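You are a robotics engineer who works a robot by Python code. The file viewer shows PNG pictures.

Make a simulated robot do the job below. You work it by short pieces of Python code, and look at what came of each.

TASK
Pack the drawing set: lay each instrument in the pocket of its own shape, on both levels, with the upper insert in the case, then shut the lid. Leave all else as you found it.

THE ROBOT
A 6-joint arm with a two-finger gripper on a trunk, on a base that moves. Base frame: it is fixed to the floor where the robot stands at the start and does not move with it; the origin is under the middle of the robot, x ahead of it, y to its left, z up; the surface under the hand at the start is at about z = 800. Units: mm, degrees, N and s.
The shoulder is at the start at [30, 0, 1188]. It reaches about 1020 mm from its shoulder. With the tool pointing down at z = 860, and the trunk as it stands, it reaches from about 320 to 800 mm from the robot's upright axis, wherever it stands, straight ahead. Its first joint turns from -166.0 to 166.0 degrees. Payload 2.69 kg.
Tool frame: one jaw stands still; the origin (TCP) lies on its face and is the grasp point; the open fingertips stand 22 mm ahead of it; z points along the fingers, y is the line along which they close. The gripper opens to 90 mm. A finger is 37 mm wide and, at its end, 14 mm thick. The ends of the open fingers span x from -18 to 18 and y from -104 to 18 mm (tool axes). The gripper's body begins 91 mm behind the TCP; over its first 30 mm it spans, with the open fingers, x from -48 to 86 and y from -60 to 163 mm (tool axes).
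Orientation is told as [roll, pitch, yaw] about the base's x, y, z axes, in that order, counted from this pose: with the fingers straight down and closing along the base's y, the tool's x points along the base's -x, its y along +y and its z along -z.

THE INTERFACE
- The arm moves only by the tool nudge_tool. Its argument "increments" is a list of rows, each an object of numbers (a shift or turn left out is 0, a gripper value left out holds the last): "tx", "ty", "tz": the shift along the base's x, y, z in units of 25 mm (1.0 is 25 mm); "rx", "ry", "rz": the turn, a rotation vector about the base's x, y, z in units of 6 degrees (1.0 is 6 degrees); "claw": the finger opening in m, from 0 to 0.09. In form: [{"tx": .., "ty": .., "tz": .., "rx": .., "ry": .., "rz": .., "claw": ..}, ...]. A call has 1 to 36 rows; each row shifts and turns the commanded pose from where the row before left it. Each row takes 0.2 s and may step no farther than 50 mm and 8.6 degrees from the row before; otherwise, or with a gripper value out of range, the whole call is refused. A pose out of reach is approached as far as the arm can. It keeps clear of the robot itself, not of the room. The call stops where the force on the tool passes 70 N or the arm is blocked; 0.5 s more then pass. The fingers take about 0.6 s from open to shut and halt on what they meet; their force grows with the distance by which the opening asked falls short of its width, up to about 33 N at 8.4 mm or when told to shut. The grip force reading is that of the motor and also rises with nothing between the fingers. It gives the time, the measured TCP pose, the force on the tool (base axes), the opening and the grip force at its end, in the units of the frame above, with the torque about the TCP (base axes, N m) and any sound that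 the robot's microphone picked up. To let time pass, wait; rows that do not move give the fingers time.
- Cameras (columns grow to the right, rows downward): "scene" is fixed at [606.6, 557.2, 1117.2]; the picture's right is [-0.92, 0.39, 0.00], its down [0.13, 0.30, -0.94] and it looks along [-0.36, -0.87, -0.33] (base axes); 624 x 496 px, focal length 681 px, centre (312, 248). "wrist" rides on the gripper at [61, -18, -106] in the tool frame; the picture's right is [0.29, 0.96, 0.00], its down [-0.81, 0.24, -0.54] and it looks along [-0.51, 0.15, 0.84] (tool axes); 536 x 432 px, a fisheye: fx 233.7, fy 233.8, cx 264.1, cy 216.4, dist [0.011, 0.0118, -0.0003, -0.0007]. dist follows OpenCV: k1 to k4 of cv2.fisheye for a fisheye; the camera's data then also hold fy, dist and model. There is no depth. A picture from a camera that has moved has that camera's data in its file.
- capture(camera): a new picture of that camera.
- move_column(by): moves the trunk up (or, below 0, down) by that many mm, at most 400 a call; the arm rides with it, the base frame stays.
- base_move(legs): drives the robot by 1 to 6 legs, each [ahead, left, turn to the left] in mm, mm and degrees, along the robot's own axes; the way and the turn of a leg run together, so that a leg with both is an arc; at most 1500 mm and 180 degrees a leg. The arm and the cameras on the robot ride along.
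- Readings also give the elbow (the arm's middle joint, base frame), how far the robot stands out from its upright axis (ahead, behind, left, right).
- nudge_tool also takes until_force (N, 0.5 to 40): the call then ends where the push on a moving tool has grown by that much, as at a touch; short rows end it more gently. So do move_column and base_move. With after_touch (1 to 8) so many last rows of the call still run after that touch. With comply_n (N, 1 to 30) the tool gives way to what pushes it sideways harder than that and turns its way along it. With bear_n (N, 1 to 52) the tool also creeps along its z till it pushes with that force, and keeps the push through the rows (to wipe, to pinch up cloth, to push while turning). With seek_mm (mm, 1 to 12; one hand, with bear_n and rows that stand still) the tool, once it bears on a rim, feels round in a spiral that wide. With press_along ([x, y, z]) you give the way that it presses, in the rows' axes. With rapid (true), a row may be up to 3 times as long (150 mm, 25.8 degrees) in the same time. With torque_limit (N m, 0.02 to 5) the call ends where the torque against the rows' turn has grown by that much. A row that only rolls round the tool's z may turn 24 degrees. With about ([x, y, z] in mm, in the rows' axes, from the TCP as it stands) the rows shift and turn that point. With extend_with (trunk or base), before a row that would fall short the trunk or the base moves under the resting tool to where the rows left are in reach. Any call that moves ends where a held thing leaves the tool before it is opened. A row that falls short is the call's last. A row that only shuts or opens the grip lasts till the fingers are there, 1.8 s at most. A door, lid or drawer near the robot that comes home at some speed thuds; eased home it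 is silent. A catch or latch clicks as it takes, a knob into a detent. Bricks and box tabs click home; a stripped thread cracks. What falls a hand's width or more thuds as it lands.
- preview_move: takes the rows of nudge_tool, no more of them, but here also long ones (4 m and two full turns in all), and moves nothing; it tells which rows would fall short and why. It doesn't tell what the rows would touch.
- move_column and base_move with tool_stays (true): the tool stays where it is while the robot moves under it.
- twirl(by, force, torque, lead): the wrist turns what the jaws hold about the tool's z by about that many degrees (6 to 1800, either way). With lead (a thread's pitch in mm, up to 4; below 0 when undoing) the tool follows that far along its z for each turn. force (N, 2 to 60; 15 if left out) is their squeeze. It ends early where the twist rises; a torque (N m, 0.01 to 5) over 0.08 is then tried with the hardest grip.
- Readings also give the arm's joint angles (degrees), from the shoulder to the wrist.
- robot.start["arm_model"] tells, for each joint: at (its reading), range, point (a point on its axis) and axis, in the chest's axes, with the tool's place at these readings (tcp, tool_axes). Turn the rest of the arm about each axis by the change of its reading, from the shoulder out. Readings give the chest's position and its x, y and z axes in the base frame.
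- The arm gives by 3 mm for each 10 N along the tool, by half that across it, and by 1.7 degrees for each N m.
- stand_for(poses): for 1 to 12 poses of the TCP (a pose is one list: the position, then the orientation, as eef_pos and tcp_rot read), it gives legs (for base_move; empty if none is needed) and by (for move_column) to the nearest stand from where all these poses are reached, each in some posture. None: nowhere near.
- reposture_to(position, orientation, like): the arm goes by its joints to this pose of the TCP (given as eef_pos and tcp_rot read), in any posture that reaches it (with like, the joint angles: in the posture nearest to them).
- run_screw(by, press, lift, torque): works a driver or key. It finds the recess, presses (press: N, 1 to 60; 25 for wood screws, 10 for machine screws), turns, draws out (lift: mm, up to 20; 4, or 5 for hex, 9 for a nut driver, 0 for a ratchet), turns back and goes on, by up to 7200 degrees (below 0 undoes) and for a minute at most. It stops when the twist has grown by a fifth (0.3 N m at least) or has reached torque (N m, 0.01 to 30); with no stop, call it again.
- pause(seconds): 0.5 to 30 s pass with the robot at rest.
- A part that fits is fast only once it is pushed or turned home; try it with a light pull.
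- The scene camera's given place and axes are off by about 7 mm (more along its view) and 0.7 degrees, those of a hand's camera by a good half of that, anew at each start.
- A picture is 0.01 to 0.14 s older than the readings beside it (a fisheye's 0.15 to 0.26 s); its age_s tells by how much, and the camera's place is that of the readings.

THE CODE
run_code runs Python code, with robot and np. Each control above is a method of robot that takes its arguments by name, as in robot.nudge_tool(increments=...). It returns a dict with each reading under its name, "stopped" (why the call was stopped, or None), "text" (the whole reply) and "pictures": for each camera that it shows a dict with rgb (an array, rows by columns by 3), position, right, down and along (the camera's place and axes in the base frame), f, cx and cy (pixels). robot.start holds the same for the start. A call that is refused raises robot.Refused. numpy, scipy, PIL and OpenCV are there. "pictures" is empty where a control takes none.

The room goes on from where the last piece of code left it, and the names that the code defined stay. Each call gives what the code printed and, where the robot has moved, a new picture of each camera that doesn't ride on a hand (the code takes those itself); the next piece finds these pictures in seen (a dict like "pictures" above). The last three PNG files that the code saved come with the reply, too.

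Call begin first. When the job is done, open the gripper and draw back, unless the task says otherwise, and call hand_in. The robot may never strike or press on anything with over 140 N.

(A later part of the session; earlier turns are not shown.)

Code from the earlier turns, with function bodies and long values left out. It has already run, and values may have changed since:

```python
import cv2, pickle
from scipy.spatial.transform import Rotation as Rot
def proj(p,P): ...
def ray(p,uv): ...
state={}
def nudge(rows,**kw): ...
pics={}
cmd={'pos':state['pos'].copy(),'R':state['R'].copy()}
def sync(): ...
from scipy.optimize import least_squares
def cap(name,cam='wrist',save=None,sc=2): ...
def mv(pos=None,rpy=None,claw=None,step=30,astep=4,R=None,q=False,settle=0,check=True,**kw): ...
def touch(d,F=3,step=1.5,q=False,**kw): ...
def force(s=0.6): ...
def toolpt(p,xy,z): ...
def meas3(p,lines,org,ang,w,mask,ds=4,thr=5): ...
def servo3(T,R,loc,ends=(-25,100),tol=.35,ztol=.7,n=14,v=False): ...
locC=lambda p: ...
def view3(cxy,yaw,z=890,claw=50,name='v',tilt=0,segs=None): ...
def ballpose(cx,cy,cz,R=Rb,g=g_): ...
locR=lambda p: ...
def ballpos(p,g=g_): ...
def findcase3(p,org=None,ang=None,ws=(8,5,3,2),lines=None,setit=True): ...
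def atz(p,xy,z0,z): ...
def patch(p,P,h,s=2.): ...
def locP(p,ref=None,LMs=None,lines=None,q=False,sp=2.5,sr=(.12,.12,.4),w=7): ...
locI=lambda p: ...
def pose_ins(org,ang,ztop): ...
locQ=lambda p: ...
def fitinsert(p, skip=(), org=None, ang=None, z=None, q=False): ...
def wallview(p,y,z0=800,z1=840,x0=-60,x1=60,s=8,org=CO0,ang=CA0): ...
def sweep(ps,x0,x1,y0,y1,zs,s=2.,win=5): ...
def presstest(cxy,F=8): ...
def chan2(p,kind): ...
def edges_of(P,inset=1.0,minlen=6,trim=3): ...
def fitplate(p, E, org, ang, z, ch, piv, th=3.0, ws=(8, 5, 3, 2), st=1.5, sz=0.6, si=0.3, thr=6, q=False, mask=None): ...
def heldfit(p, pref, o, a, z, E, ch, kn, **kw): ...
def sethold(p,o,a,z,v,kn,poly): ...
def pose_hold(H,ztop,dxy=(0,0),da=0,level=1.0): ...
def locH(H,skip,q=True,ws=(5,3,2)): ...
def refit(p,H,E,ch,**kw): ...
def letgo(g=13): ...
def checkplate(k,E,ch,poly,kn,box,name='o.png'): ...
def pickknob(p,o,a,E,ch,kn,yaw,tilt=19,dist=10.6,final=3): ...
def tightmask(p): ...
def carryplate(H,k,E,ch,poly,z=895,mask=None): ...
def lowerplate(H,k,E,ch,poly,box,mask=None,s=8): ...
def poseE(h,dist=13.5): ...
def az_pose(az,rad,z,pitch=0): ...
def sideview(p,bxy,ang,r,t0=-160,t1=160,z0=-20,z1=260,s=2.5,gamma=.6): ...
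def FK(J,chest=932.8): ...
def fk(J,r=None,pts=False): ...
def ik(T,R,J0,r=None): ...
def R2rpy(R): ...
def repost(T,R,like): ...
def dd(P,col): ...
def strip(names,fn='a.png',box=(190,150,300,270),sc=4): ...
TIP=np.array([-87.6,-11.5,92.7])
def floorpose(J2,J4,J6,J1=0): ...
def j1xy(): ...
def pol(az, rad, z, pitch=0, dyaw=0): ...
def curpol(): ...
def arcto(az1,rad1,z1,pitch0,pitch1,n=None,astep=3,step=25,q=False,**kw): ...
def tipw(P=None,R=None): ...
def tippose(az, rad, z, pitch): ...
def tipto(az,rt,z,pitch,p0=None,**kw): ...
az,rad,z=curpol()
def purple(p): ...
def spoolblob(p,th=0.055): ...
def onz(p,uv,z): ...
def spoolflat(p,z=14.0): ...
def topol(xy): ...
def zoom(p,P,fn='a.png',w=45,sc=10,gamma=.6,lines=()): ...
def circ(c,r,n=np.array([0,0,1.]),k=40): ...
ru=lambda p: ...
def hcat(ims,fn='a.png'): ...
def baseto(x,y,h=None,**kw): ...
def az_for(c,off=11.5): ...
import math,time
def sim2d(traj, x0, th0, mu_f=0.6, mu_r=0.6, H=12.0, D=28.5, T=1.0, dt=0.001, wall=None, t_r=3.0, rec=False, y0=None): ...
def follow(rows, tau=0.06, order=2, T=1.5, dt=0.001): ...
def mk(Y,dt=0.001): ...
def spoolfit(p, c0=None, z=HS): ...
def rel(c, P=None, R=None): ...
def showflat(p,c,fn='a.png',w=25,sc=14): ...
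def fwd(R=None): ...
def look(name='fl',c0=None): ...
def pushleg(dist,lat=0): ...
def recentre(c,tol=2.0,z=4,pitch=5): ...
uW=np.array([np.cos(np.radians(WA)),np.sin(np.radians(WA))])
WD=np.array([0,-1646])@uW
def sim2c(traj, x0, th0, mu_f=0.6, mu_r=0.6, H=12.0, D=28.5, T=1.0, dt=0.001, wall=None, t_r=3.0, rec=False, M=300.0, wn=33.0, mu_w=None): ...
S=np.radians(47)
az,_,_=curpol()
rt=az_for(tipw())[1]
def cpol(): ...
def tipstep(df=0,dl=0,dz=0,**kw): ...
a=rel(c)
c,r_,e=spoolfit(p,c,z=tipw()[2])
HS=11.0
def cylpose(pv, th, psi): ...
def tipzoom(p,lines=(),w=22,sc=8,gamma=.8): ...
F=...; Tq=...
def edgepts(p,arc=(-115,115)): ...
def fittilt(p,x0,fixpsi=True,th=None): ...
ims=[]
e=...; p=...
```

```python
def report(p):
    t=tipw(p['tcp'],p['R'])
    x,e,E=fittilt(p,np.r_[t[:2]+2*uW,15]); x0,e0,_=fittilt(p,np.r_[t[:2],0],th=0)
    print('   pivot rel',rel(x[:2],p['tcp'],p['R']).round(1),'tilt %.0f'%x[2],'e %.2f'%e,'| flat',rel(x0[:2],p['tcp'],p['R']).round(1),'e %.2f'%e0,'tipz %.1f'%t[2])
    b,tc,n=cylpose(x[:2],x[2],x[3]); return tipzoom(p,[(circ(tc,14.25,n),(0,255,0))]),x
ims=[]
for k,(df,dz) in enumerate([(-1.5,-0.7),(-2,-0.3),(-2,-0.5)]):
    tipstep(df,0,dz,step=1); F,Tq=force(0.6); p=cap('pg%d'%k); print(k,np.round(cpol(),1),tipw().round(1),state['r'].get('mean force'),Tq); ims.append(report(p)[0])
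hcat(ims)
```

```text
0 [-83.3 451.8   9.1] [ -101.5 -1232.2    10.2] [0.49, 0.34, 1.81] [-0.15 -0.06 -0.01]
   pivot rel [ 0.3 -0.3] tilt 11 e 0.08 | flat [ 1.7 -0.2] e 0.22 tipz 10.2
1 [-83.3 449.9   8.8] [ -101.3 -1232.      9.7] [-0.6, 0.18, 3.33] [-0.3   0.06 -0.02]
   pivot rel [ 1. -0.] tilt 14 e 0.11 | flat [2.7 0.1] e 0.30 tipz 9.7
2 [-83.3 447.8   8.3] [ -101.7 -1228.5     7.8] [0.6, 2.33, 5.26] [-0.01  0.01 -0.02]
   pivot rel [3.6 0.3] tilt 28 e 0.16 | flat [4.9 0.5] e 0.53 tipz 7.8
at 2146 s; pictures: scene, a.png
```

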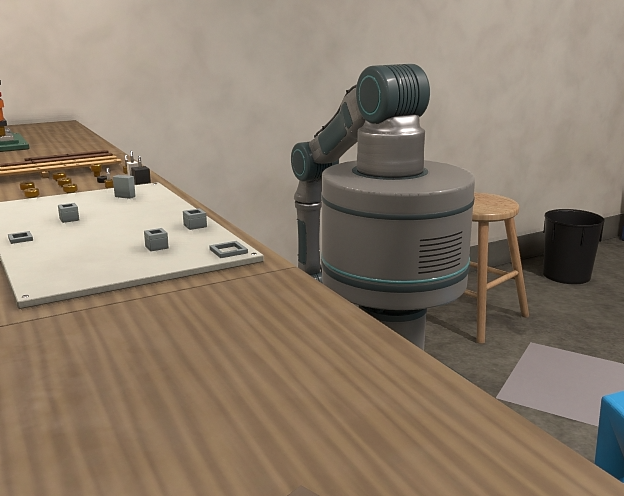

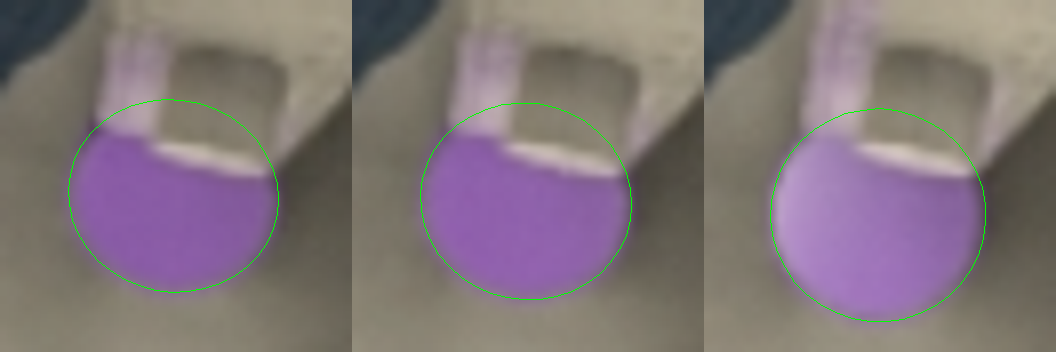

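```python
ims=[]
def stepF(df,dz,name):
    tipstep(df,0,dz,step=1); F,Tq=force(0.6); p=cap(name); mf=np.array(state['r'].get('mean force')); f,l=fwd()
    print(name,np.round(cpol(),1),tipw().round(1),'F fwd %.1f left %.1f up %.1f'%(mf[:2]@f,mf[:2]@l,mf[2]),Tq); I,x=report(p); ims.append(I); return mf,x
mf,x=stepF(-1.0,0.4,'ph0')
mf,x=stepF(-1.5,0 if mf[2]>2 else -0.7,'ph1')
hcat(ims)
```

```text
ph0 [-83.3 446.8   8.7] [ -101.2 -1227.8     8.8] F fwd 0.1 left -0.1 up -0.2 [ 0.01 -0.05  0.  ]
   pivot rel [ 3.4 -0.8] tilt 9 e 0.16 | flat [ 4.7 -0.7] e 0.25 tipz 8.8
ph1 [-83.3 445.3   8. ] [ -102.2 -1226.5     8.1] F fwd -0.2 left 0.3 up -0.1 [-0.02 -0.02  0.01]
   pivot rel [ 5.  -0.3] tilt 8 e 0.13 | flat [ 6.2 -0.2] e 0.19 tipz 8.1
at 2149 s; pictures: scene, a.png
```

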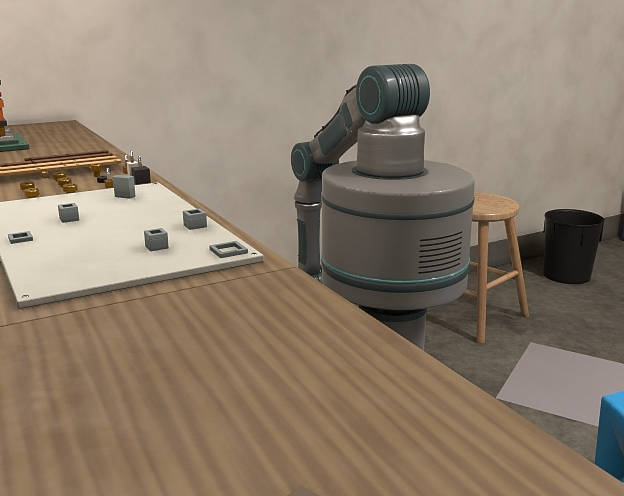

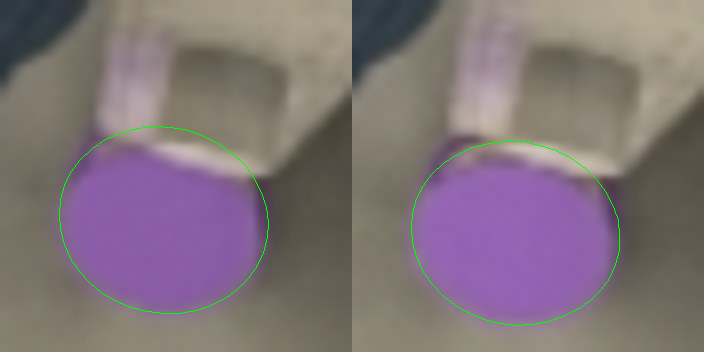

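```python
def rowsF(seq,R=None):
    f,l=fwd(); out=[]
    for q in seq:
        d=np.r_[f*q[0],q[1]]; out.append(dict(tx=float(d[0]/25),ty=float(d[1]/25),tz=float(d[2]/25)))
    return out
def stroke(seq,**kw):
    f,l=fwd(); r=nudge(rowsF(seq),**kw)
    if r['stopped']: sync(); print('STOP',r['stopped'])
    else: cmd['pos']=cmd['pos']+np.r_[f*sum(q[0] for q in seq),sum(q[1] for q in seq)]
    return r
def setontop(want=11.6):
    az,rt,z=cpol(); tipstep(-6,0,15-z)
    p=cap('fl'); c,r_,e=spoolfit(p,z=HS+(tipw()[2]-15)); a=rel(c); print('seen',a.round(1),round(r_,2))
    tipstep(a[0]-want,a[1],0)
    for it in range(3):
        r=touch([0,0,-6],F=0.8,step=0.5,q=True)
        p=cap('pf0'); c,r_,e=spoolfit(p,c,z=tipw()[2]); a=rel(c); a[0]+=r_-14.25; print('on top',a.round(1),'z',np.round(cpol(),1),bool(r['stopped']))
        if abs(a[0]-want)<0.7 and abs(a[1])<2: break
        tipstep(0,0,2); tipstep(a[0]-want,a[1],0)
    return a
setontop()
r=stroke([(-3,-0.4),(-4,-0.3),(-4,-1.3),(-3,-2.7),(-1.5,-3),(0,0)])
p=cap('s1'); print(np.round(cpol(),1),r['ft_force']); I1=tipzoom(p,w=35,sc=8)
force(0.5); p=cap('s2'); hcat([I1,tipzoom(p,w=35,sc=8)])
```

```text
seen [28.3 -0.4] 14.36
on top [9.9 0.2] z [-83.3 455.9  10.3] True
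on top [13.4 -0.2] z [-83.3 454.2  10.9] True
on top [11.3  0.6] z [-83.3 456.   11.1] True
[-83.3 440.5   3.4] [0.0, -0.9, -0.2]
at 2162 s; pictures: scene, a.png
```

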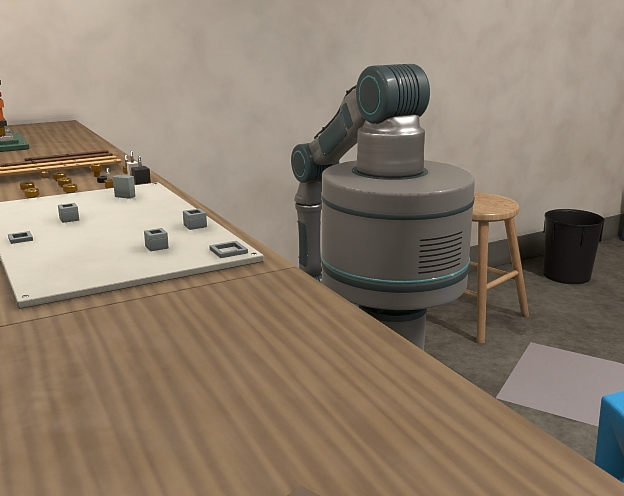

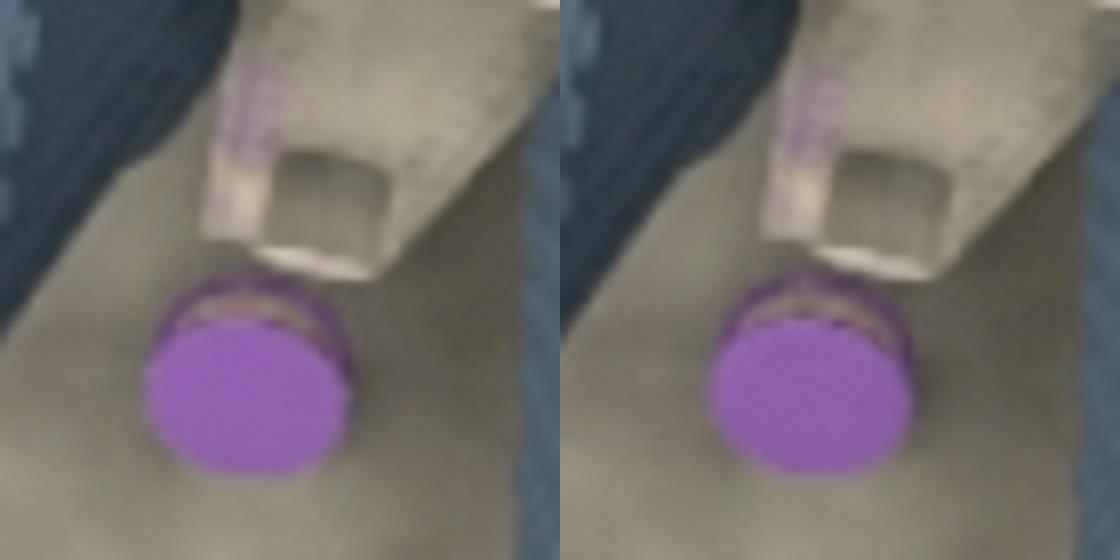

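```python
def setontop(want=10.5,tol=1.2):
    az,rt,z=cpol(); tipstep(-4,0,15-z)
    p=cap('fl'); c,r_,e=spoolfit(p,z=HS+(tipw()[2]-15)); a=rel(c); print('seen',a.round(1),round(r_,2))
    tipstep(a[0]-want-1.5,a[1],0)
    for it in range(3):
        r=touch([0,0,-6],F=0.8,step=0.5,q=True)
        p=cap('pf0'); c,r_,e=spoolfit(p,c,z=tipw()[2]); a=rel(c); a[0]+=r_-14.25; print('on top',a.round(1),'z',np.round(cpol(),1),bool(r['stopped']))
        if abs(a[0]-want)<tol and abs(a[1])<2: break
        tipstep(0,0,2); tipstep(0.7*(a[0]-want),a[1],0)
    return a
setontop()
r=stroke([(-2,-1.3),(-6,-0.3),(-6,-2.5),(-4,-4),(0,0)])
p=cap('s1'); print(np.round(cpol(),1),r['ft_force']); I1=tipzoom(p,w=35,sc=8)
force(0.5); p=cap('s2'); hcat([I1,tipzoom(p,w=35,sc=8)])
```

```text
seen [30.8 -0.9] 14.29
on top [11.7  0.7] z [-83.5 455.3  10.3] True
[-83.5 437.3   2.2] [0.1, 0.0, -0.5]
at 2169 s; pictures: scene, a.png
```

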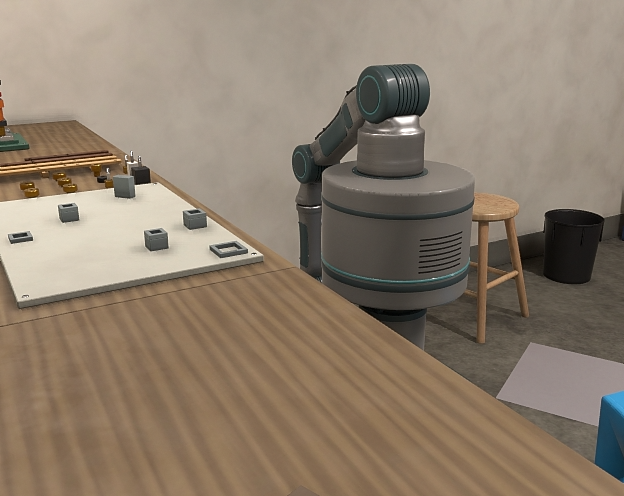

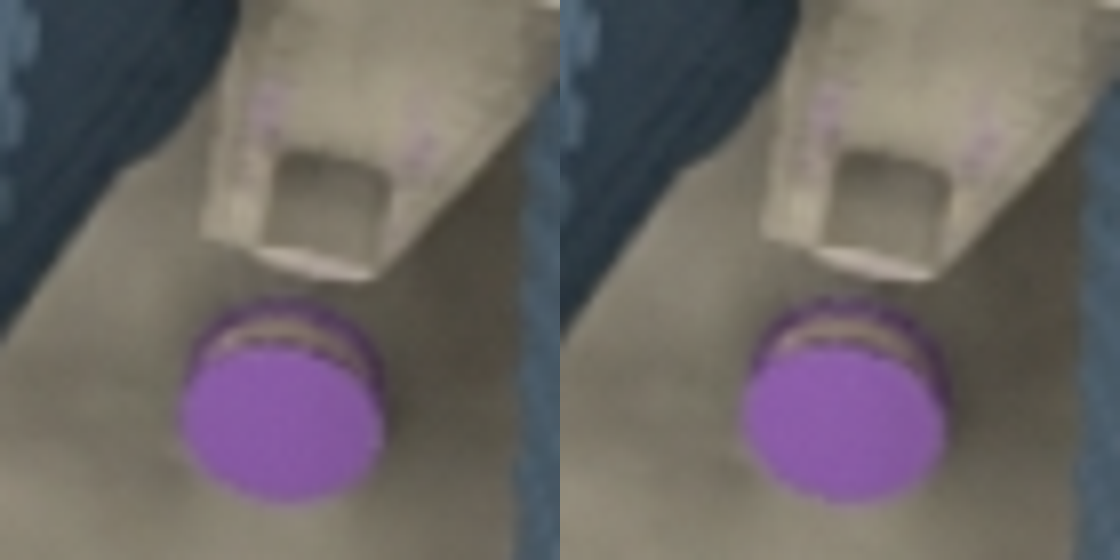

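```python
def FT():
    r=state['r']; f,l=fwd(); F=np.array(r['ft_force']); Tq=np.array(r['torque']); return np.array([F[:2]@f,F[:2]@l,F[2],Tq[:2]@l])
def meanF(s=0.6):
    force(s); f,l=fwd(); F=np.array(state['r']['mean force']); return np.array([F[:2]@f,F[:2]@l,F[2]])
a=setontop(want=-3,tol=4)
tipstep(0,0,-0.8); print(meanF().round(2))
f,l=fwd()
for k in range(4):
    r=stroke([(-2,0)]); print('drag',FT().round(2),np.round(cpol(),1))
p=cap('t'); c,r_,e=spoolfit(p,z=tipw()[2]); print(rel(c))
tipstep(0,0,4); tipstep(-32,0,0,step=8); az,rt,z=cpol(); tipstep(0,0,4-z)
r=touch([0,0,-7],F=1.0,step=0.5); print(np.round(cpol(),1),r['joint angles']); tipstep(0,0,-0.7); print(meanF().round(2))
for k in range(5):
    r=stroke([(-2,0)]); print('floor back',FT().round(2))
tipstep(0,0,6)
p=cap('s1'); hcat([tipzoom(p,w=35,sc=8)])
```

```text
seen [32.7  4.4] 14.42
Traceback (most recent call last):
  File "code330", line 5, in <module>
    a=setontop(want=-3,tol=4)
  File "code329", line 7, in setontop
    p=cap('pf0'); c,r_,e=spoolfit(p,c,z=tipw()[2]); a=rel(c); a[0]+=r_-14.25; print('on top',a.round(1),'z',np.round(cpol(),1),bool(r['stopped']))
                         ~~~~~~~~^^^^^^^^^^^^^^^^^
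  File "code314", line 14, in spoolfit
    E=np.array(E); so=least_squares(lambda x:np.r_[np.linalg.norm(E-x[:2],axis=1)-x[2],(x[2]-14.4)*2],np.r_[c,14.4],loss='soft_l1',f_scale=.4); c=so.x[:2]
                      ~~~~~~~~~~~~~^^^^^^^^^^^^^^^^^^^^^^^^^^^^^^^^^^^^^^^^^^^^^^^^^^^^^^^^^^^^^^^^^^^^^^^^^^^^^^^^^^^^^^^^^^^^^^^^^^^^^^^^^^^
  File "code314", line 14, in <lambda>
    E=np.array(E); so=least_squares(lambda x:np.r_[np.linalg.norm(E-x[:2],axis=1)-x[2],(x[2]-14.4)*2],np.r_[c,14.4],loss='soft_l1',f_scale=.4); c=so.x[:2]
                                                                  ~^~~~~~
ValueError: operands could not be broadcast together with shapes (0,) (2,)
at 2175 s; pictures: scene
```

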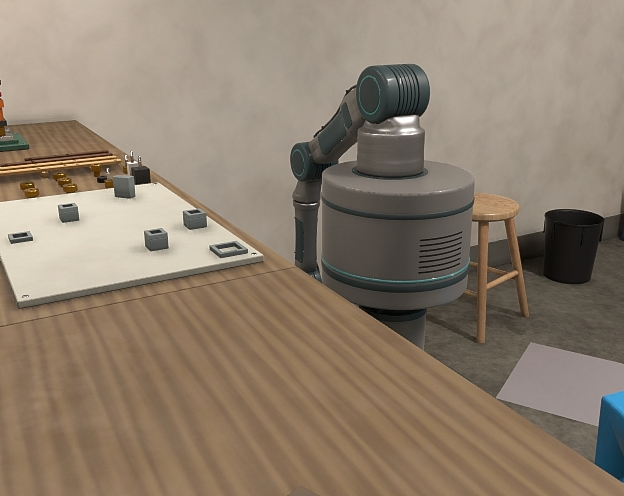

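```python
print(np.round(cpol(),1),state['r']['joint angles']); ims=[tipzoom(pics['pf0'])]
tipstep(0,0,-0.8); print(meanF().round(2))
for k in range(5):
    r=stroke([(-2,0)]); print('drag',FT().round(2),np.round(cpol(),1))
p=cap('t'); ims.append(tipzoom(p))
tipstep(0,0,4); tipstep(-32,0,0,step=8); az,rt,z=cpol(); tipstep(0,0,4-z)
r=touch([0,0,-7],F=1.0,step=0.5); print(np.round(cpol(),1),r['joint angles']); tipstep(0,0,-0.7); print(meanF().round(2))
for k in range(5):
    r=stroke([(-2,0)]); print('floor back',FT().round(2))
tipstep(0,0,6)
p=cap('s1'); ims.append(tipzoom(p,w=44,sc=4)); hcat(ims)
```

```text
[-82.8 467.4  10.4] [-0.2, 116.0, 0.0, 61.7, 0.8, 6.0, -0.1]
[-0.24  0.53  1.2 ]
drag [ 1.27  0.56  1.6  -0.22] [-82.8 465.4   9.6]
drag [-0.11 -0.09  1.9  -0.14] [-82.8 463.5   9.6]
drag [-0.16  0.42  0.8   0.02] [-82.8 461.5   9.6]
drag [ 0.5   0.85  3.4  -0.26] [-82.8 459.5   9.6]
drag [ 0.35  0.46  1.3  -0.16] [-82.8 457.5   9.6]
touch [-99.4, -1121.4, 97.7] [-0.1, 4.1, -83.7] F [-0.4, 0.1, 0.0] gap 22.9 stopped stopped in row 12: the force on the tool
[-82.7 425.4  -0.9] [-0.6, 117.3, 0.0, 66.3, 2.1, 0.3, -1.1]
[-1.61  0.51  3.34]
floor back [-0.83  2.51  5.2  -0.28]
floor back [-0.01  1.71  2.3  -0.18]
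floor back [-0.41  0.85  1.4  -0.08]
floor back [-0.09 -0.8   0.6  -0.03]
floor back [ 0.93 -0.71  0.9  -0.22]
at 2191 s; pictures: scene, a.png
```

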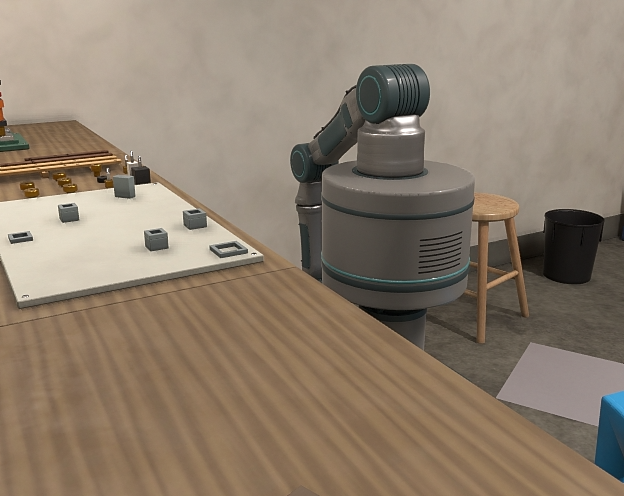

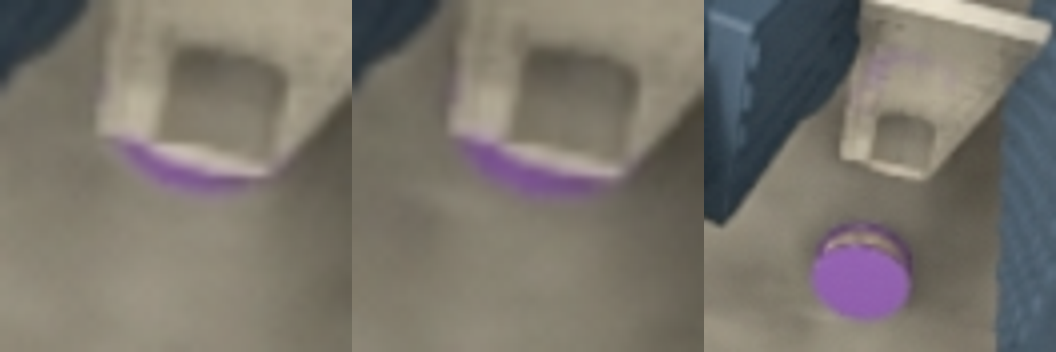

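```python
HS=11.3
def setontop(want=10.5,tol=1.2):
    az,rt,z=cpol(); tipstep(0,0,15-z)
    p=cap('fl'); c,r_,e=spoolfit(p,z=HS+(tipw()[2]-15)); a=rel(c); print('seen',a.round(1),round(r_,2))
    if a[0]<22:
        tipstep(a[0]-28,a[1],0); p=cap('fl'); c,r_,e=spoolfit(p,z=HS+(tipw()[2]-15)); a=rel(c); print('seen',a.round(1),round(r_,2))
    tipstep(a[0]-want-1.0,a[1],0)
    for it in range(3):
        r=touch([0,0,-6],F=0.8,step=0.5,q=True)
        p=cap('pf0'); c,r_,e=spoolfit(p,c,z=tipw()[2]); a=rel(c); a[0]+=r_-14.25; print('on top',a.round(1),'z',np.round(cpol(),1),bool(r['stopped']))
        if abs(a[0]-want)<tol and abs(a[1])<2.5: break
        tipstep(0,0,2); tipstep(0.7*(a[0]-want),a[1],0)
    return a
setontop(9.3)
ims=[]
for k,sq in enumerate([[(-1,-0.8),(-4,0)],[(-4,0)],[(-3,-1)],[(-3,-2)]]):
    r=stroke(sq); p=cap('st%d'%k); print(k,r['t'],FT().round(2),np.round(cpol(),1),tipw().round(1)); ims.append(report(p)[0])
hcat(ims)
```

```text
seen [44.1  0.3] 14.39
on top [ 9.6 -0. ] z [-82.7 449.2   9.9] True
0 2197.0 [ 0.46 -0.35  1.5  -0.24] [-82.7 444.3   9.1] [  -98.2 -1222.8     9.9]
   pivot rel [-4.8  0. ] tilt 2 e 0.05 | flat [-4.5  0.1] e 0.06 tipz 9.9
1 2197.5 [ 0.    0.    1.5  -0.11] [-82.7 440.2   9.1] [  -98.3 -1218.5     9.9]
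   pivot rel [-4.   0.1] tilt 3 e 0.08 | flat [-3.5  0.2] e 0.09 tipz 9.9
2 2198.1 [ 1.06  1.39  2.7  -0.28] [-82.7 437.3   8.1] [ -100.6 -1215.9    10.7]
   pivot rel [-3.1  0.2] tilt 3 e 0.09 | flat [-2.6  0.2] e 0.10 tipz 10.7
3 2198.9 [ 0.15  0.49  3.7  -0.37] [-82.7 434.4   6.1] [  -99.6 -1213.9     9. ]
   pivot rel [-3.4  0.1] tilt 6 e 0.08 | flat [-2.4  0.2] e 0.12 tipz 9.0
at 2199 s; pictures: scene, a.png
```

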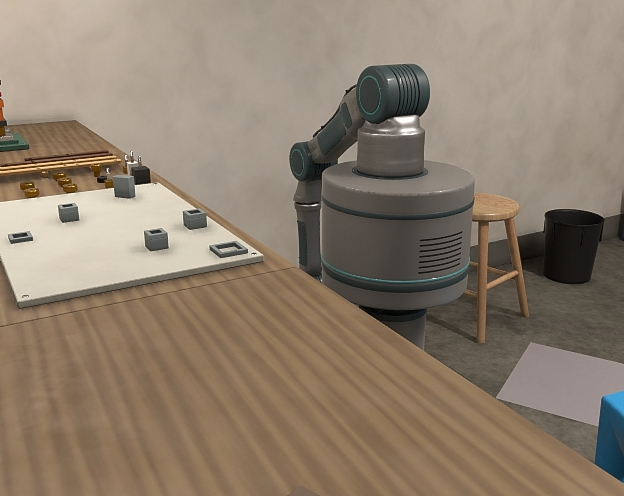

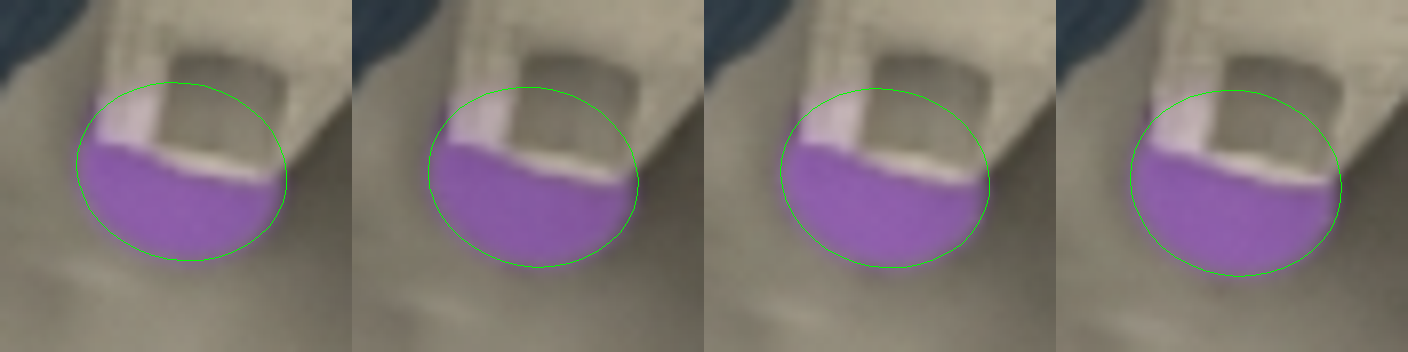

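```python
tipstep(0,0,9); tipstep(-20,0,0,step=8)
pn=cap('ref2')
def knobshift(p,ref):
    a=cv2.cvtColor(ref['rgb'],cv2.COLOR_RGB2GRAY).astype(np.float32); b=cv2.cvtColor(p['rgb'],cv2.COLOR_RGB2GRAY).astype(np.float32)
    A=cv2.resize(a[218:242,218:250],None,fx=8,fy=8,interpolation=cv2.INTER_CUBIC); B=cv2.resize(b[212:248,212:256],None,fx=8,fy=8,interpolation=cv2.INTER_CUBIC)
    m=cv2.matchTemplate(B,A,cv2.TM_CCOEFF_NORMED); _,mx,_,l=cv2.minMaxLoc(m); return np.array(l)/8-6,mx
print(knobshift(pn,pics['f8']),knobshift(pics['sw0'],pics['f8']))
strip(['f8','ref2'],box=(205,205,260,255),sc=10)
t0=time.time()
paths={'A':[(0,11.3),(0,10.4),(-5,10.2),(-8,7.5),(-9,3),(-9,1)],
       'B':[(0,11.3),(-2,10.0),(-8,9.7),(-14,7.2),(-18,3.2),(-18,3.2)],
       'C':[(0,11.3),(0,10.4),(-6,9),(-8,2),(-8,1),(-8,1)],
       'D':[(0,11.3),(0,10.4),(-5,10.2),(-10,6),(-12,1),(-12,1)]}
for nm,pa in paths.items():
    Y=follow([(a,b,S) for a,b in pa],T=1.6)
    for a in (1,2,3,4):
        o=[]
        for mf,mr in ((0.3,0.3),(0.4,0.4),(0.5,0.5),(0.35,0.6)):
            r,oo=sim2c(mk(Y),14.25-a,0,mf,mr,T=1.4,rec=True,M=4,wn=280,H=11.3); o.append('%4.0f/%3.0f dx%3.0f d%3.1f'%(r['th'],np.degrees(oo[:,3].max()),r['dx'],r['defl']))
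        print(nm,a,' | '.join(o))
print(time.time()-t0)
```

```text
(array([-0.75,  2.  ]), 0.7007052898406982) (array([-0.5  , -0.125]), 0.826977014541626)
A 1    0/ 38 dx 22 d0.9 |    0/ 43 dx 23 d0.9 |   90/ 90 dx  8 d1.0 |    0/ 41 dx 22 d0.9
A 2    0/ 56 dx 25 d1.4 |    0/ 57 dx 26 d1.6 |   90/ 94 dx 11 d2.2 |   90/ 90 dx  8 d1.5
A 3   90/ 90 dx 16 d2.1 |    0/ 61 dx 27 d2.4 |  146/146 dx  5 d5.0 |   90/ 90 dx  9 d2.3
A 4  153/153 dx  8 d2.7 |  180/187 dx 21 d4.8 |  180/183 dx 21 d6.8 |    0/  0 dx 10 d10.7
B 1    0/ 33 dx 30 d1.1 |    0/ 35 dx 29 d1.1 |    0/ 35 dx 31 d1.1 |    0/ 35 dx 29 d1.1
B 2    0/ 40 dx 29 d1.3 |    0/ 43 dx 30 d1.3 |    0/ 45 dx 30 d1.3 |    0/ 44 dx 29 d1.4
B 3    0/ 49 dx 30 d1.5 |    0/ 44 dx 30 d1.6 |    0/ 61 dx 29 d1.6 |    0/ 59 dx 32 d1.7
B 4    0/ 53 dx 32 d1.7 |    0/ 43 dx 28 d1.9 |   90/ 97 dx 10 d2.0 |    0/  0 dx 10 d8.6
C 1   90/ 91 dx  9 d1.4 |   90/ 96 dx 10 d1.7 |   90/ 91 dx  9 d2.1 |   90/ 91 dx 10 d1.6
C 2  180/180 dx 18 d2.2 |  143/143 dx  4 d2.7 |  141/141 dx  3 d3.8 |  158/158 dx 11 d2.5
C 3  180/195 dx 23 d3.3 |   90/ 90 dx 17 d3.9 |  180/193 dx 21 d7.0 |  156/156 dx  9 d3.6
C 4  180/218 dx 31 d4.5 |  180/214 dx 26 d7.1 |  180/209 dx 20 d8.7 |    0/  0 dx 10 d10.8
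D 1    0/ 41 dx 25 d0.9 |    0/ 43 dx 27 d1.0 |   90/ 91 dx  8 d1.0 |    0/ 42 dx 25 d0.9
D 2   90/ 98 dx 10 d1.5 |   90/ 95 dx  9 d1.6 |   90/ 91 dx 10 d1.7 |   90/ 91 dx 10 d1.5
D 3   90/ 91 dx 19 d2.1 |    0/ 60 dx 28 d2.4 |   90/ 98 dx 15 d3.4 |   90/102 dx 13 d2.3
D 4  180/180 dx 21 d2.7 |   90/ 98 dx 18 d3.3 |  142/142 dx  4 d4.4 |    0/  0 dx 10 d10.9
12.772256135940552
at 2201 s; pictures: scene, a.png
```

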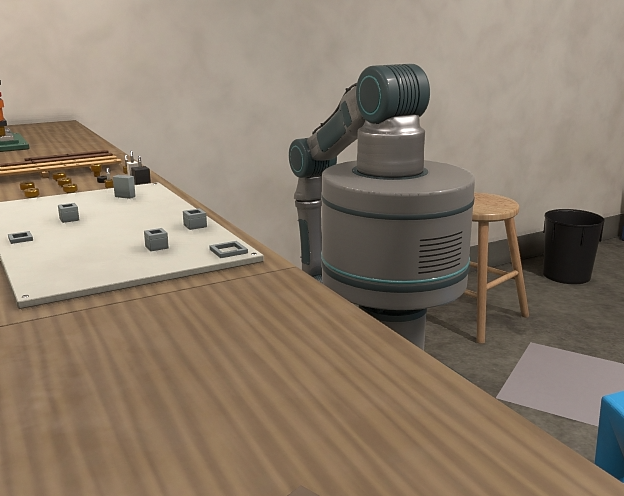

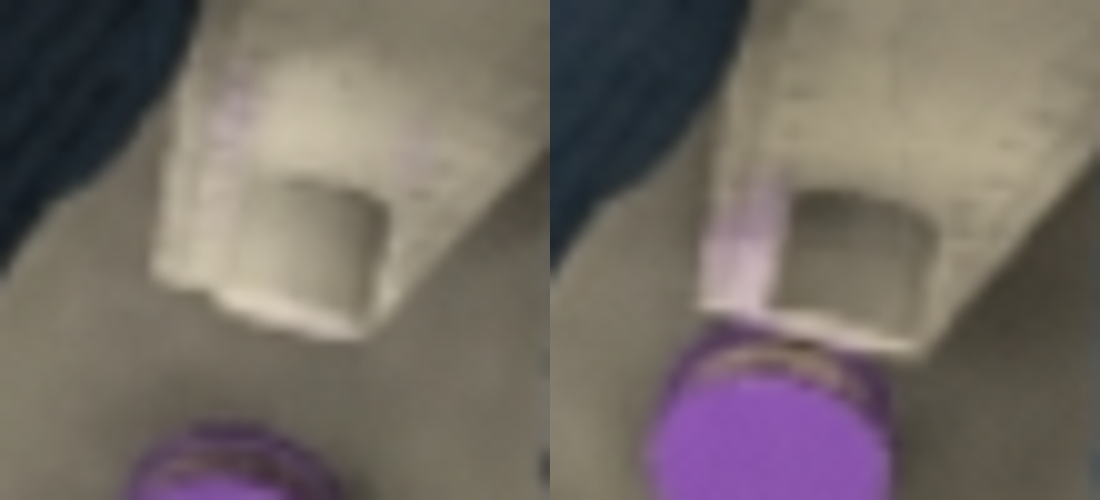

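```python
TIP=np.array([-91.7,-11.5,90.4]); PIT=6
az,rt,z=cpol(); tipto(az,rt,16,PIT,step=6,q=True)
p=cap('fl'); c,r_,e=spoolfit(p,z=HS); print(topol(c))
a=setontop(11.75,tol=0.9)
r=stroke([(0,-0.8),(-6,-1.3),(-2,-7),(0,-0.7)])
p=cap('s1'); print(np.round(cpol(),1),r['ft_force'],r['t']); I1=tipzoom(p,w=35,sc=8)
force(0.5); p=cap('s2'); hcat([I1,tipzoom(p,w=35,sc=8)])
```

```text
(np.float64(-84.66961265939298), np.float64(443.57788900870526))
seen [28.8 -2.2] 14.38
on top [13.6  0.1] z [-83.  434.6  10.7] True
on top [11.7 -0.4] z [-83.  435.8  10.2] True
[-83.  428.1   0.4] [1.1, 1.7, 5.3] 2210.1
at 2211 s; pictures: scene, a.png
```

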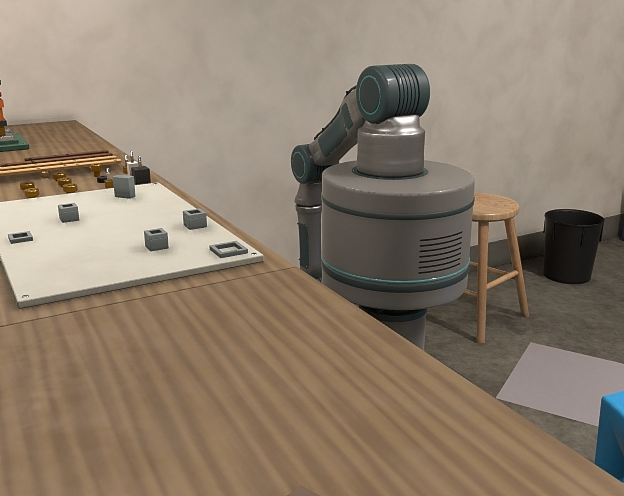

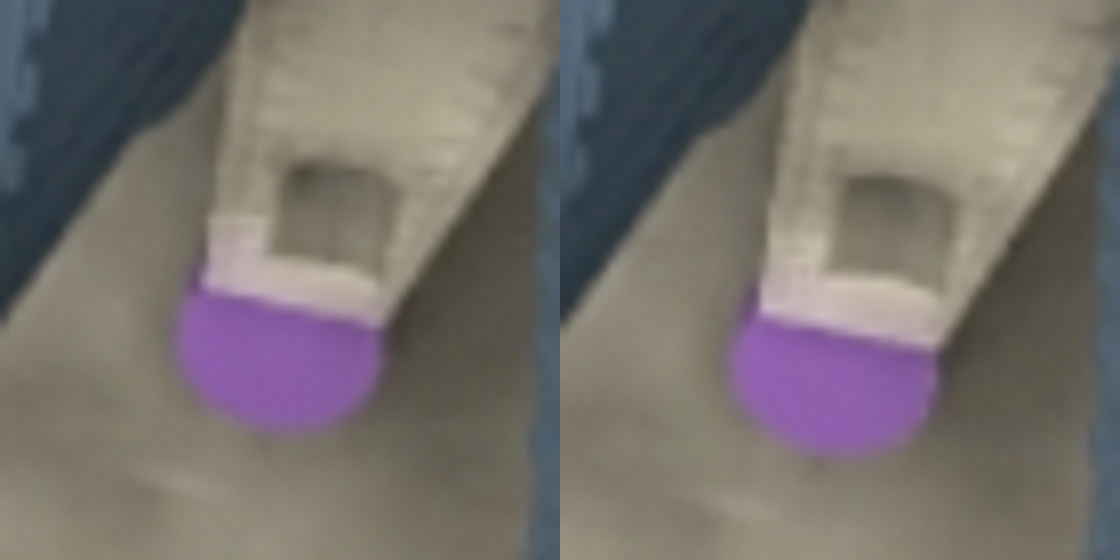

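```python
tipstep(0,0,8); tipstep(-30,0,0,step=8)
p=cap('ref3'); print(state['r']['finger_gap'],state['r']['grasp_force'])
GR=np.array([-1.5,-11.5,6.1])   # grip point, tool frame
def ruler_pts(sw):
    # corners in the tool frame after a swivel of sw degrees (flatter > 0) from the first grip
    Rm=Rot.from_euler('y',-sw,degrees=True).as_matrix()
    d=Rm@np.array([-0.719,0,0.695]); n=Rm@np.array([-0.695,0,-0.719])
    b=GR+Rm@(np.array([-89.5,-11.5,92.7])-GR)
    return b,b+3*n,d,n
def drawtip(p,sw):
    b,le,d,n=ruler_pts(sw); y=np.array([0,11.8,0])
    Q=np.array([le-60*d+y,le+y,le-y,le-60*d-y]); return (Q@p['R'].T+p['tcp'],(255,0,0))
def tipedge(p):
    # swivel from the leading edge's place in the picture (left part, beside the knob)
    g=cv2.cvtColor(p['rgb'],cv2.COLOR_RGB2GRAY).astype(np.float32); best=[]
    sws=np.arange(-8,16,0.1)
    for sw in sws:
        b,le,d,n=ruler_pts(sw); Q=np.array([le+[0,yy,0] for yy in (-10,-9,-8,-7)]); uv=proj(p,Q@p['R'].T+p['tcp']).astype(np.float32)
        f=lambda o: cv2.remap(g,uv[None,:,0]-0.25*o,uv[None,:,1]+o,cv2.INTER_CUBIC)[0].mean()
        best.append(f(-0.8)-f(0.8))
    return sws[np.argmax(best)],max(best)
ims=[]
for n_ in ['f8','ref2','ref3']:
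    sw,q=tipedge(pics[n_]); print(n_,round(sw,2),q,ruler_pts(sw)[0].round(1)); ims.append(zoom(pics[n_],pics[n_]['tcp']+pics[n_]['R']@TIP,w=22,sc=10,fn=None,gamma=.8,lines=[drawtip(pics[n_],sw)]))
hcat(ims)
TIP=ruler_pts(sw)[0]; az=curpol()[0]
for pitch in (6,8,10,12,14):
    out=[]
    for rt in (380,400,420,440,460,480):
        T,R=tippose(az,rt,0,pitch); J,e=ik(T,R,[0,115,0,60,0,10,0]); out.append('%d:%.1f/%.0f'%(rt,J[1],J[5]))
    print(pitch,out)
```

```text
22.8 31.5
f8 0.3 64.71195 [-90.  -11.5  92.2]
ref2 1.7 84.97136 [-92.  -11.5  90.1]
ref3 7.5 84.67682 [-100.1  -11.5   80.5]
6 ['380:119.2/-3', '400:119.1/-0', '420:119.2/3', '440:119.4/6', '460:120.0/9', '480:120.8/13']
8 ['380:118.7/0', '400:118.7/3', '420:118.9/6', '440:119.3/10', '460:120.0/13', '480:120.9/17']
10 ['380:118.4/4', '400:118.5/7', '420:118.8/10', '440:119.3/14', '460:120.1/17', '480:121.3/21']
12 ['380:118.2/7', '400:118.4/11', '420:118.8/14', '440:119.5/17', '460:120.5/21', '480:121.9/25']
14 ['380:118.2/11', '400:118.5/14', '420:119.0/18', '440:119.8/21', '460:121.0/25', '480:122.8/30']
at 2213 s; pictures: scene, a.png
```

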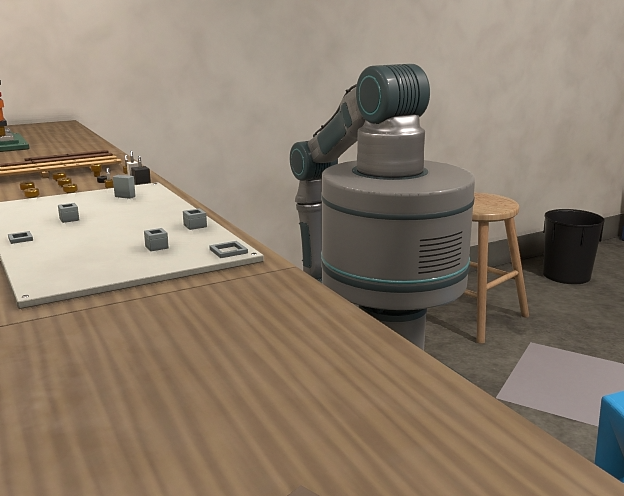

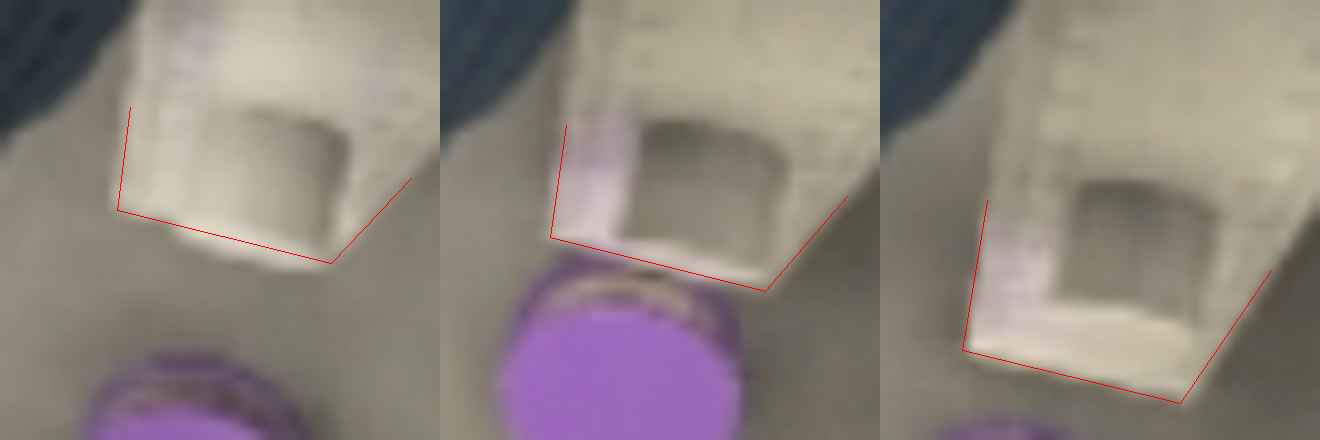

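```python
az=curpol()[0]; print('wall from J1',WD-j1xy()@uW)
arcto(az,420,250,6,6,step=30)
arcto(az,480,700,6,0,step=35)
arcto(az,WD-j1xy()@uW-100-25,720,0,0,step=30)
p=cap('wl0',save='a.png')
f,l=fwd()
r=touch(np.r_[f*70,0],F=1.5,step=2); print(tipw()[:2]@uW-WD, FT())
```

```text
wall from J1 874.9618521930641
t 2214.1 pos [-89.4, -1193.8, 250.3] rot [-0.1, 6.0, -82.6] err [-0.3  4.6  0.3] F [-0.1, 0.2, -0.3] J [-0.4, 94.3, 0.0, 85.9, -1.3, 5.6, 1.2] gap 22.8 stopped None
t 2217.4 pos [-86.0, -1255.2, 700.1] rot [-0.1, 0.1, -82.8] err [-4.3  3.1  0.1] F [0.7, -0.1, 0.5] J [0.0, 33.9, 0.0, 117.3, -0.3, 28.7, 0.0] gap 22.8 stopped None
t 2220.0 pos [-51.4, -1526.9, 720.4] rot [0.1, -0.1, -82.9] err [-2.5 -1.   0.4] F [0.3, -0.2, -0.2] J [-0.2, 65.0, 0.0, 47.7, 0.1, 67.0, -0.2] gap 22.8 stopped None
touch [-48.1, -1554.9, 719.6] [0.1, 0.0, -82.9] F [0.4, 0.5, 0.4] gap 22.8 stopped stopped in row 17: the force on the tool
4.037873097039665 [-0.4474671   0.45801003  0.4         0.04840658]
at 2224 s; pictures: scene, a.png
```

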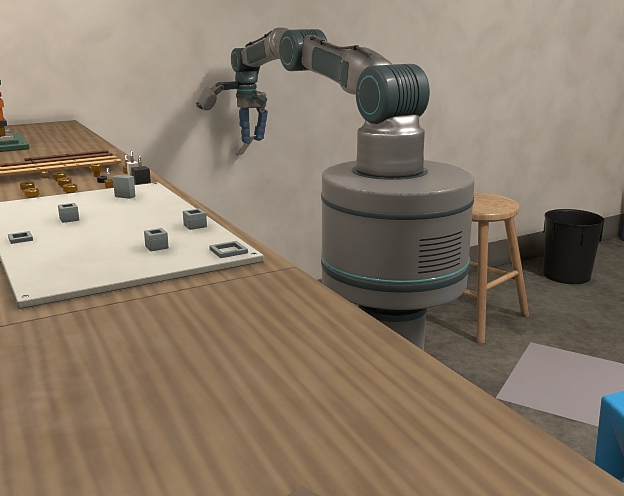

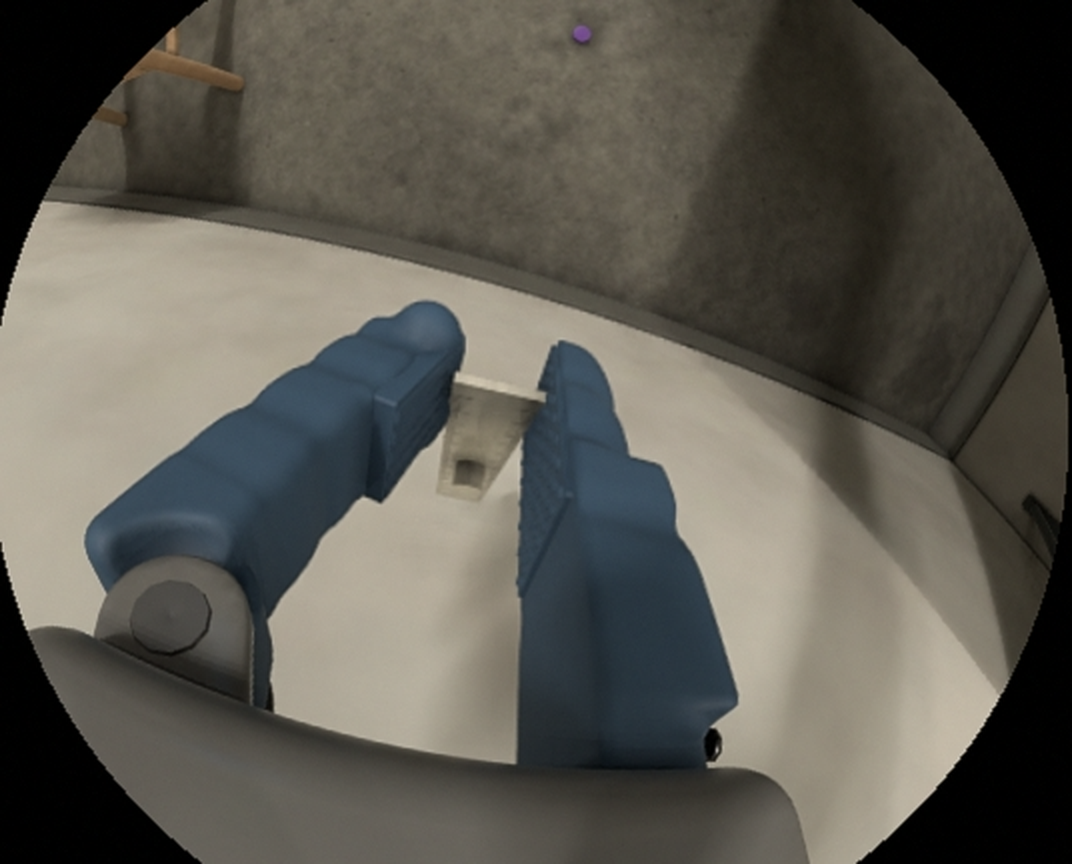

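```python
ims=[]
for k in range(3):
    stroke([(1.5,2.5),(1.5,2.5)]); p=cap('wl%d'%k); sw,q=tipedge(p); print(k,FT().round(2),round(sw,1),round(q),state['r']['finger_gap'])
    ims.append(zoom(p,p['tcp']+p['R']@TIP,w=22,sc=10,fn=None,gamma=1.3,lines=[drawtip(p,sw)]))
hcat(ims)
```

```text
0 [-3.21  0.9  -0.3   0.32] 4.3 15 22.7
1 [-5.59  0.39  0.6   0.32] 3.0 12 22.7
2 [-4.2  -0.59 -1.    0.38] -5.6 12 22.7
at 2226 s; pictures: scene, a.png
```

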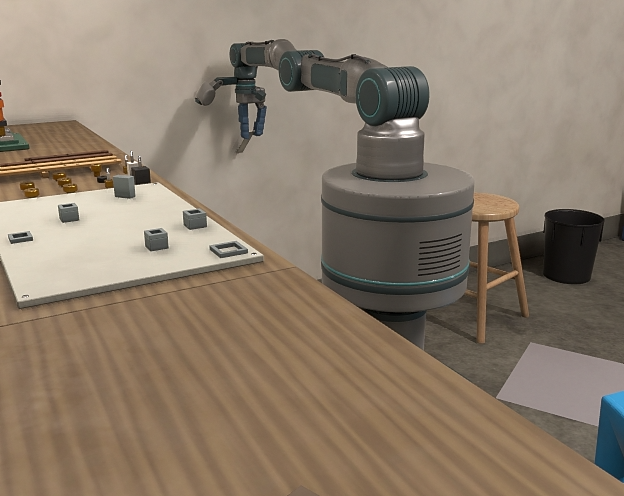

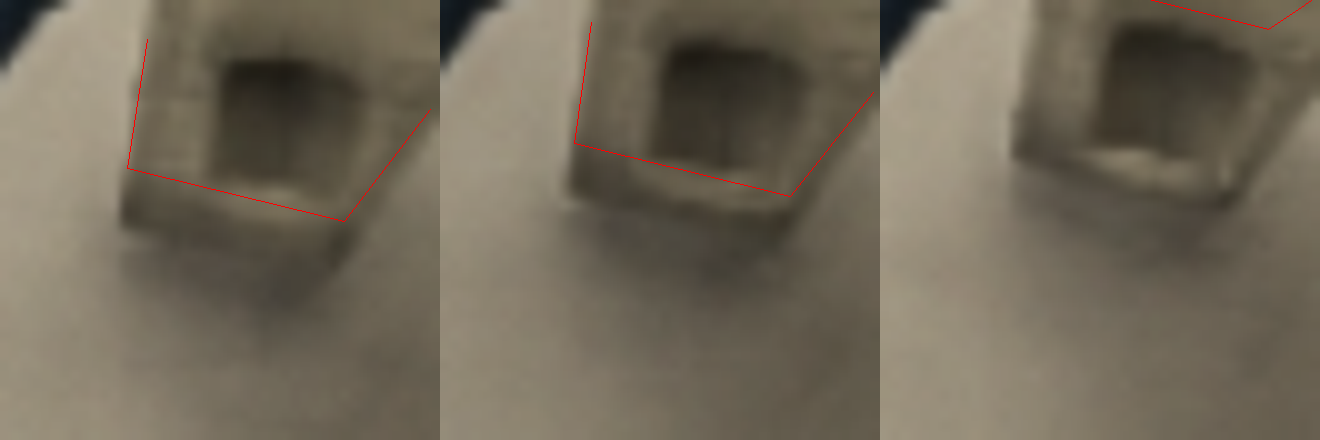

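```python
stroke([(1.6,2.5),(1.6,2.5),(1.6,2.5)]); print(FT().round(2))
tipstep(-25,0,0,step=8)
az=curpol()[0]
arcto(az,480,700,0,0,step=35)
arcto(az,420,250,0,5,step=35)
p=cap('ref4'); sw,q=tipedge(p); print(sw,q,state['r']['finger_gap'],state['r']['grasp_force']); TIP=ruler_pts(sw)[0]; print(TIP)
hcat([zoom(pics['f8'],p['tcp']*0+pics['f8']['tcp']+pics['f8']['R']@[-50,-11.5,55],w=40,sc=8,fn=None,gamma=.8),zoom(p,p['tcp']+p['R']@[-50,-11.5,55],w=40,sc=8,fn=None,gamma=.8,lines=[drawtip(p,sw)])])
```

```text
[-3.71  0.15  1.    0.3 ]
Traceback (most recent call last):
  File "code338", line 2, in <module>
    tipstep(-25,0,0,step=8)
    ~~~~~~~^^^^^^^^^^^^^^^^
  File "code323", line 8, in tipstep
    f,l=fwd(); kw.setdefault('step',4); kw.setdefault('settle',1); return mv(cmd['pos']+np.r_[f*df+l*dl,dz],q=True,check=False,**kw)
                                                                          ~~^^^^^^^^^^^^^^^^^^^^^^^^^^^^^^^^^^^^^^^^^^^^^^^^^^^^^^^^
  File "code19", line 33, in mv
    sync(); raise Short('fell short %s %s\n%s'%(e,er,r['text']))
            ^^^^^^^^^^^^^^^^^^^^^^^^^^^^^^^^^^^^^^^^^^^^^^^^^^^^
Short: fell short [-3.95810986  7.74878346 -5.9       ] [-0.19850768 -0.02438649 -0.00728557]
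t: 2228.2
eef_pos: [-50.7, -1535.7, 736.6]
tcp_rot: [0.0, -0.2, -83.0]
ft_force: [0.0, 0.5, -0.5]
torque: [0.04, 0.03, -0.02]
finger_gap: 22.5
grasp_force: 31.1
joint angles: [-0.1, 65.9, 0.0, 42.5, 0.1, 71.2, -0.3]
elbow: [-96.2, -1163.7, 1058.6]
joints allow a turn about the tool's z of: [170.0, -170.0]
trunk travel left (down, up): [2.0, 543.0]
robot x, y, heading: [-147.9, -753.3, -83.4]
stands out: [850.0, 270.0, 270.0, 270.0]
chest position: [-144.8, -756.2, 927.8]
chest axes: [[0.119, -0.9929, -0.0043], [0.9929, 0.119, 0.0], [0.0005, -0.0043, 1.0]]
stops so far: 1
at 2228 s; pictures: scene
```

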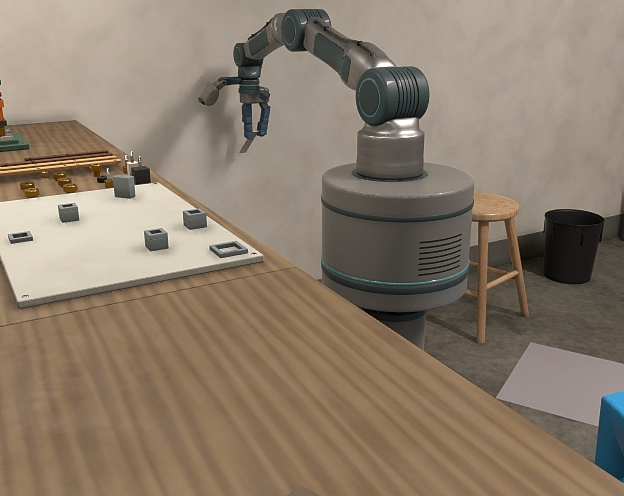

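```python
az=curpol()[0]
arcto(az,480,700,0,0,step=35)
r=arcto(az,420,250,0,5,step=35); print(r['trunk travel left (down, up)'],r['chest position'])
p=cap('ref4'); sw,q=tipedge(p); print(sw,q,state['r']['finger_gap'],state['r']['grasp_force']); TIP=ruler_pts(sw)[0]; print(TIP)
hcat([zoom(pics['f8'],pics['f8']['tcp']+pics['f8']['R']@[-40,-11.5,45],w=40,sc=8,fn=None,gamma=.8),zoom(p,p['tcp']+p['R']@[-40,-11.5,45],w=40,sc=8,fn=None,gamma=.8,lines=[drawtip(p,sw)])])
```

```text
t 2231.3 pos [-81.2, -1258.5, 697.8] rot [0.1, 0.1, -83.3] err [ 2.3  0.9 -2.2] F [-0.5, -0.1, 0.0] J [-0.4, 33.8, 0.0, 116.5, 0.1, 29.6, 0.5] gap 22.5 stopped None
t 2234.3 pos [-91.8, -1202.3, 247.0] rot [0.1, 5.0, -83.1] err [ 0.4 -2.7 -3. ] F [-0.6, -0.1, 0.0] J [0.0, 94.1, 0.0, 85.8, 0.8, 4.8, -0.8] gap 22.5 stopped None
[2.0, 543.0] [-146.5, -756.1, 928.2]
3.8999999999999577 55.799545 22.5 31.3
[-95.18634071 -11.5         86.51411297]
at 2234 s; pictures: scene, a.png
```

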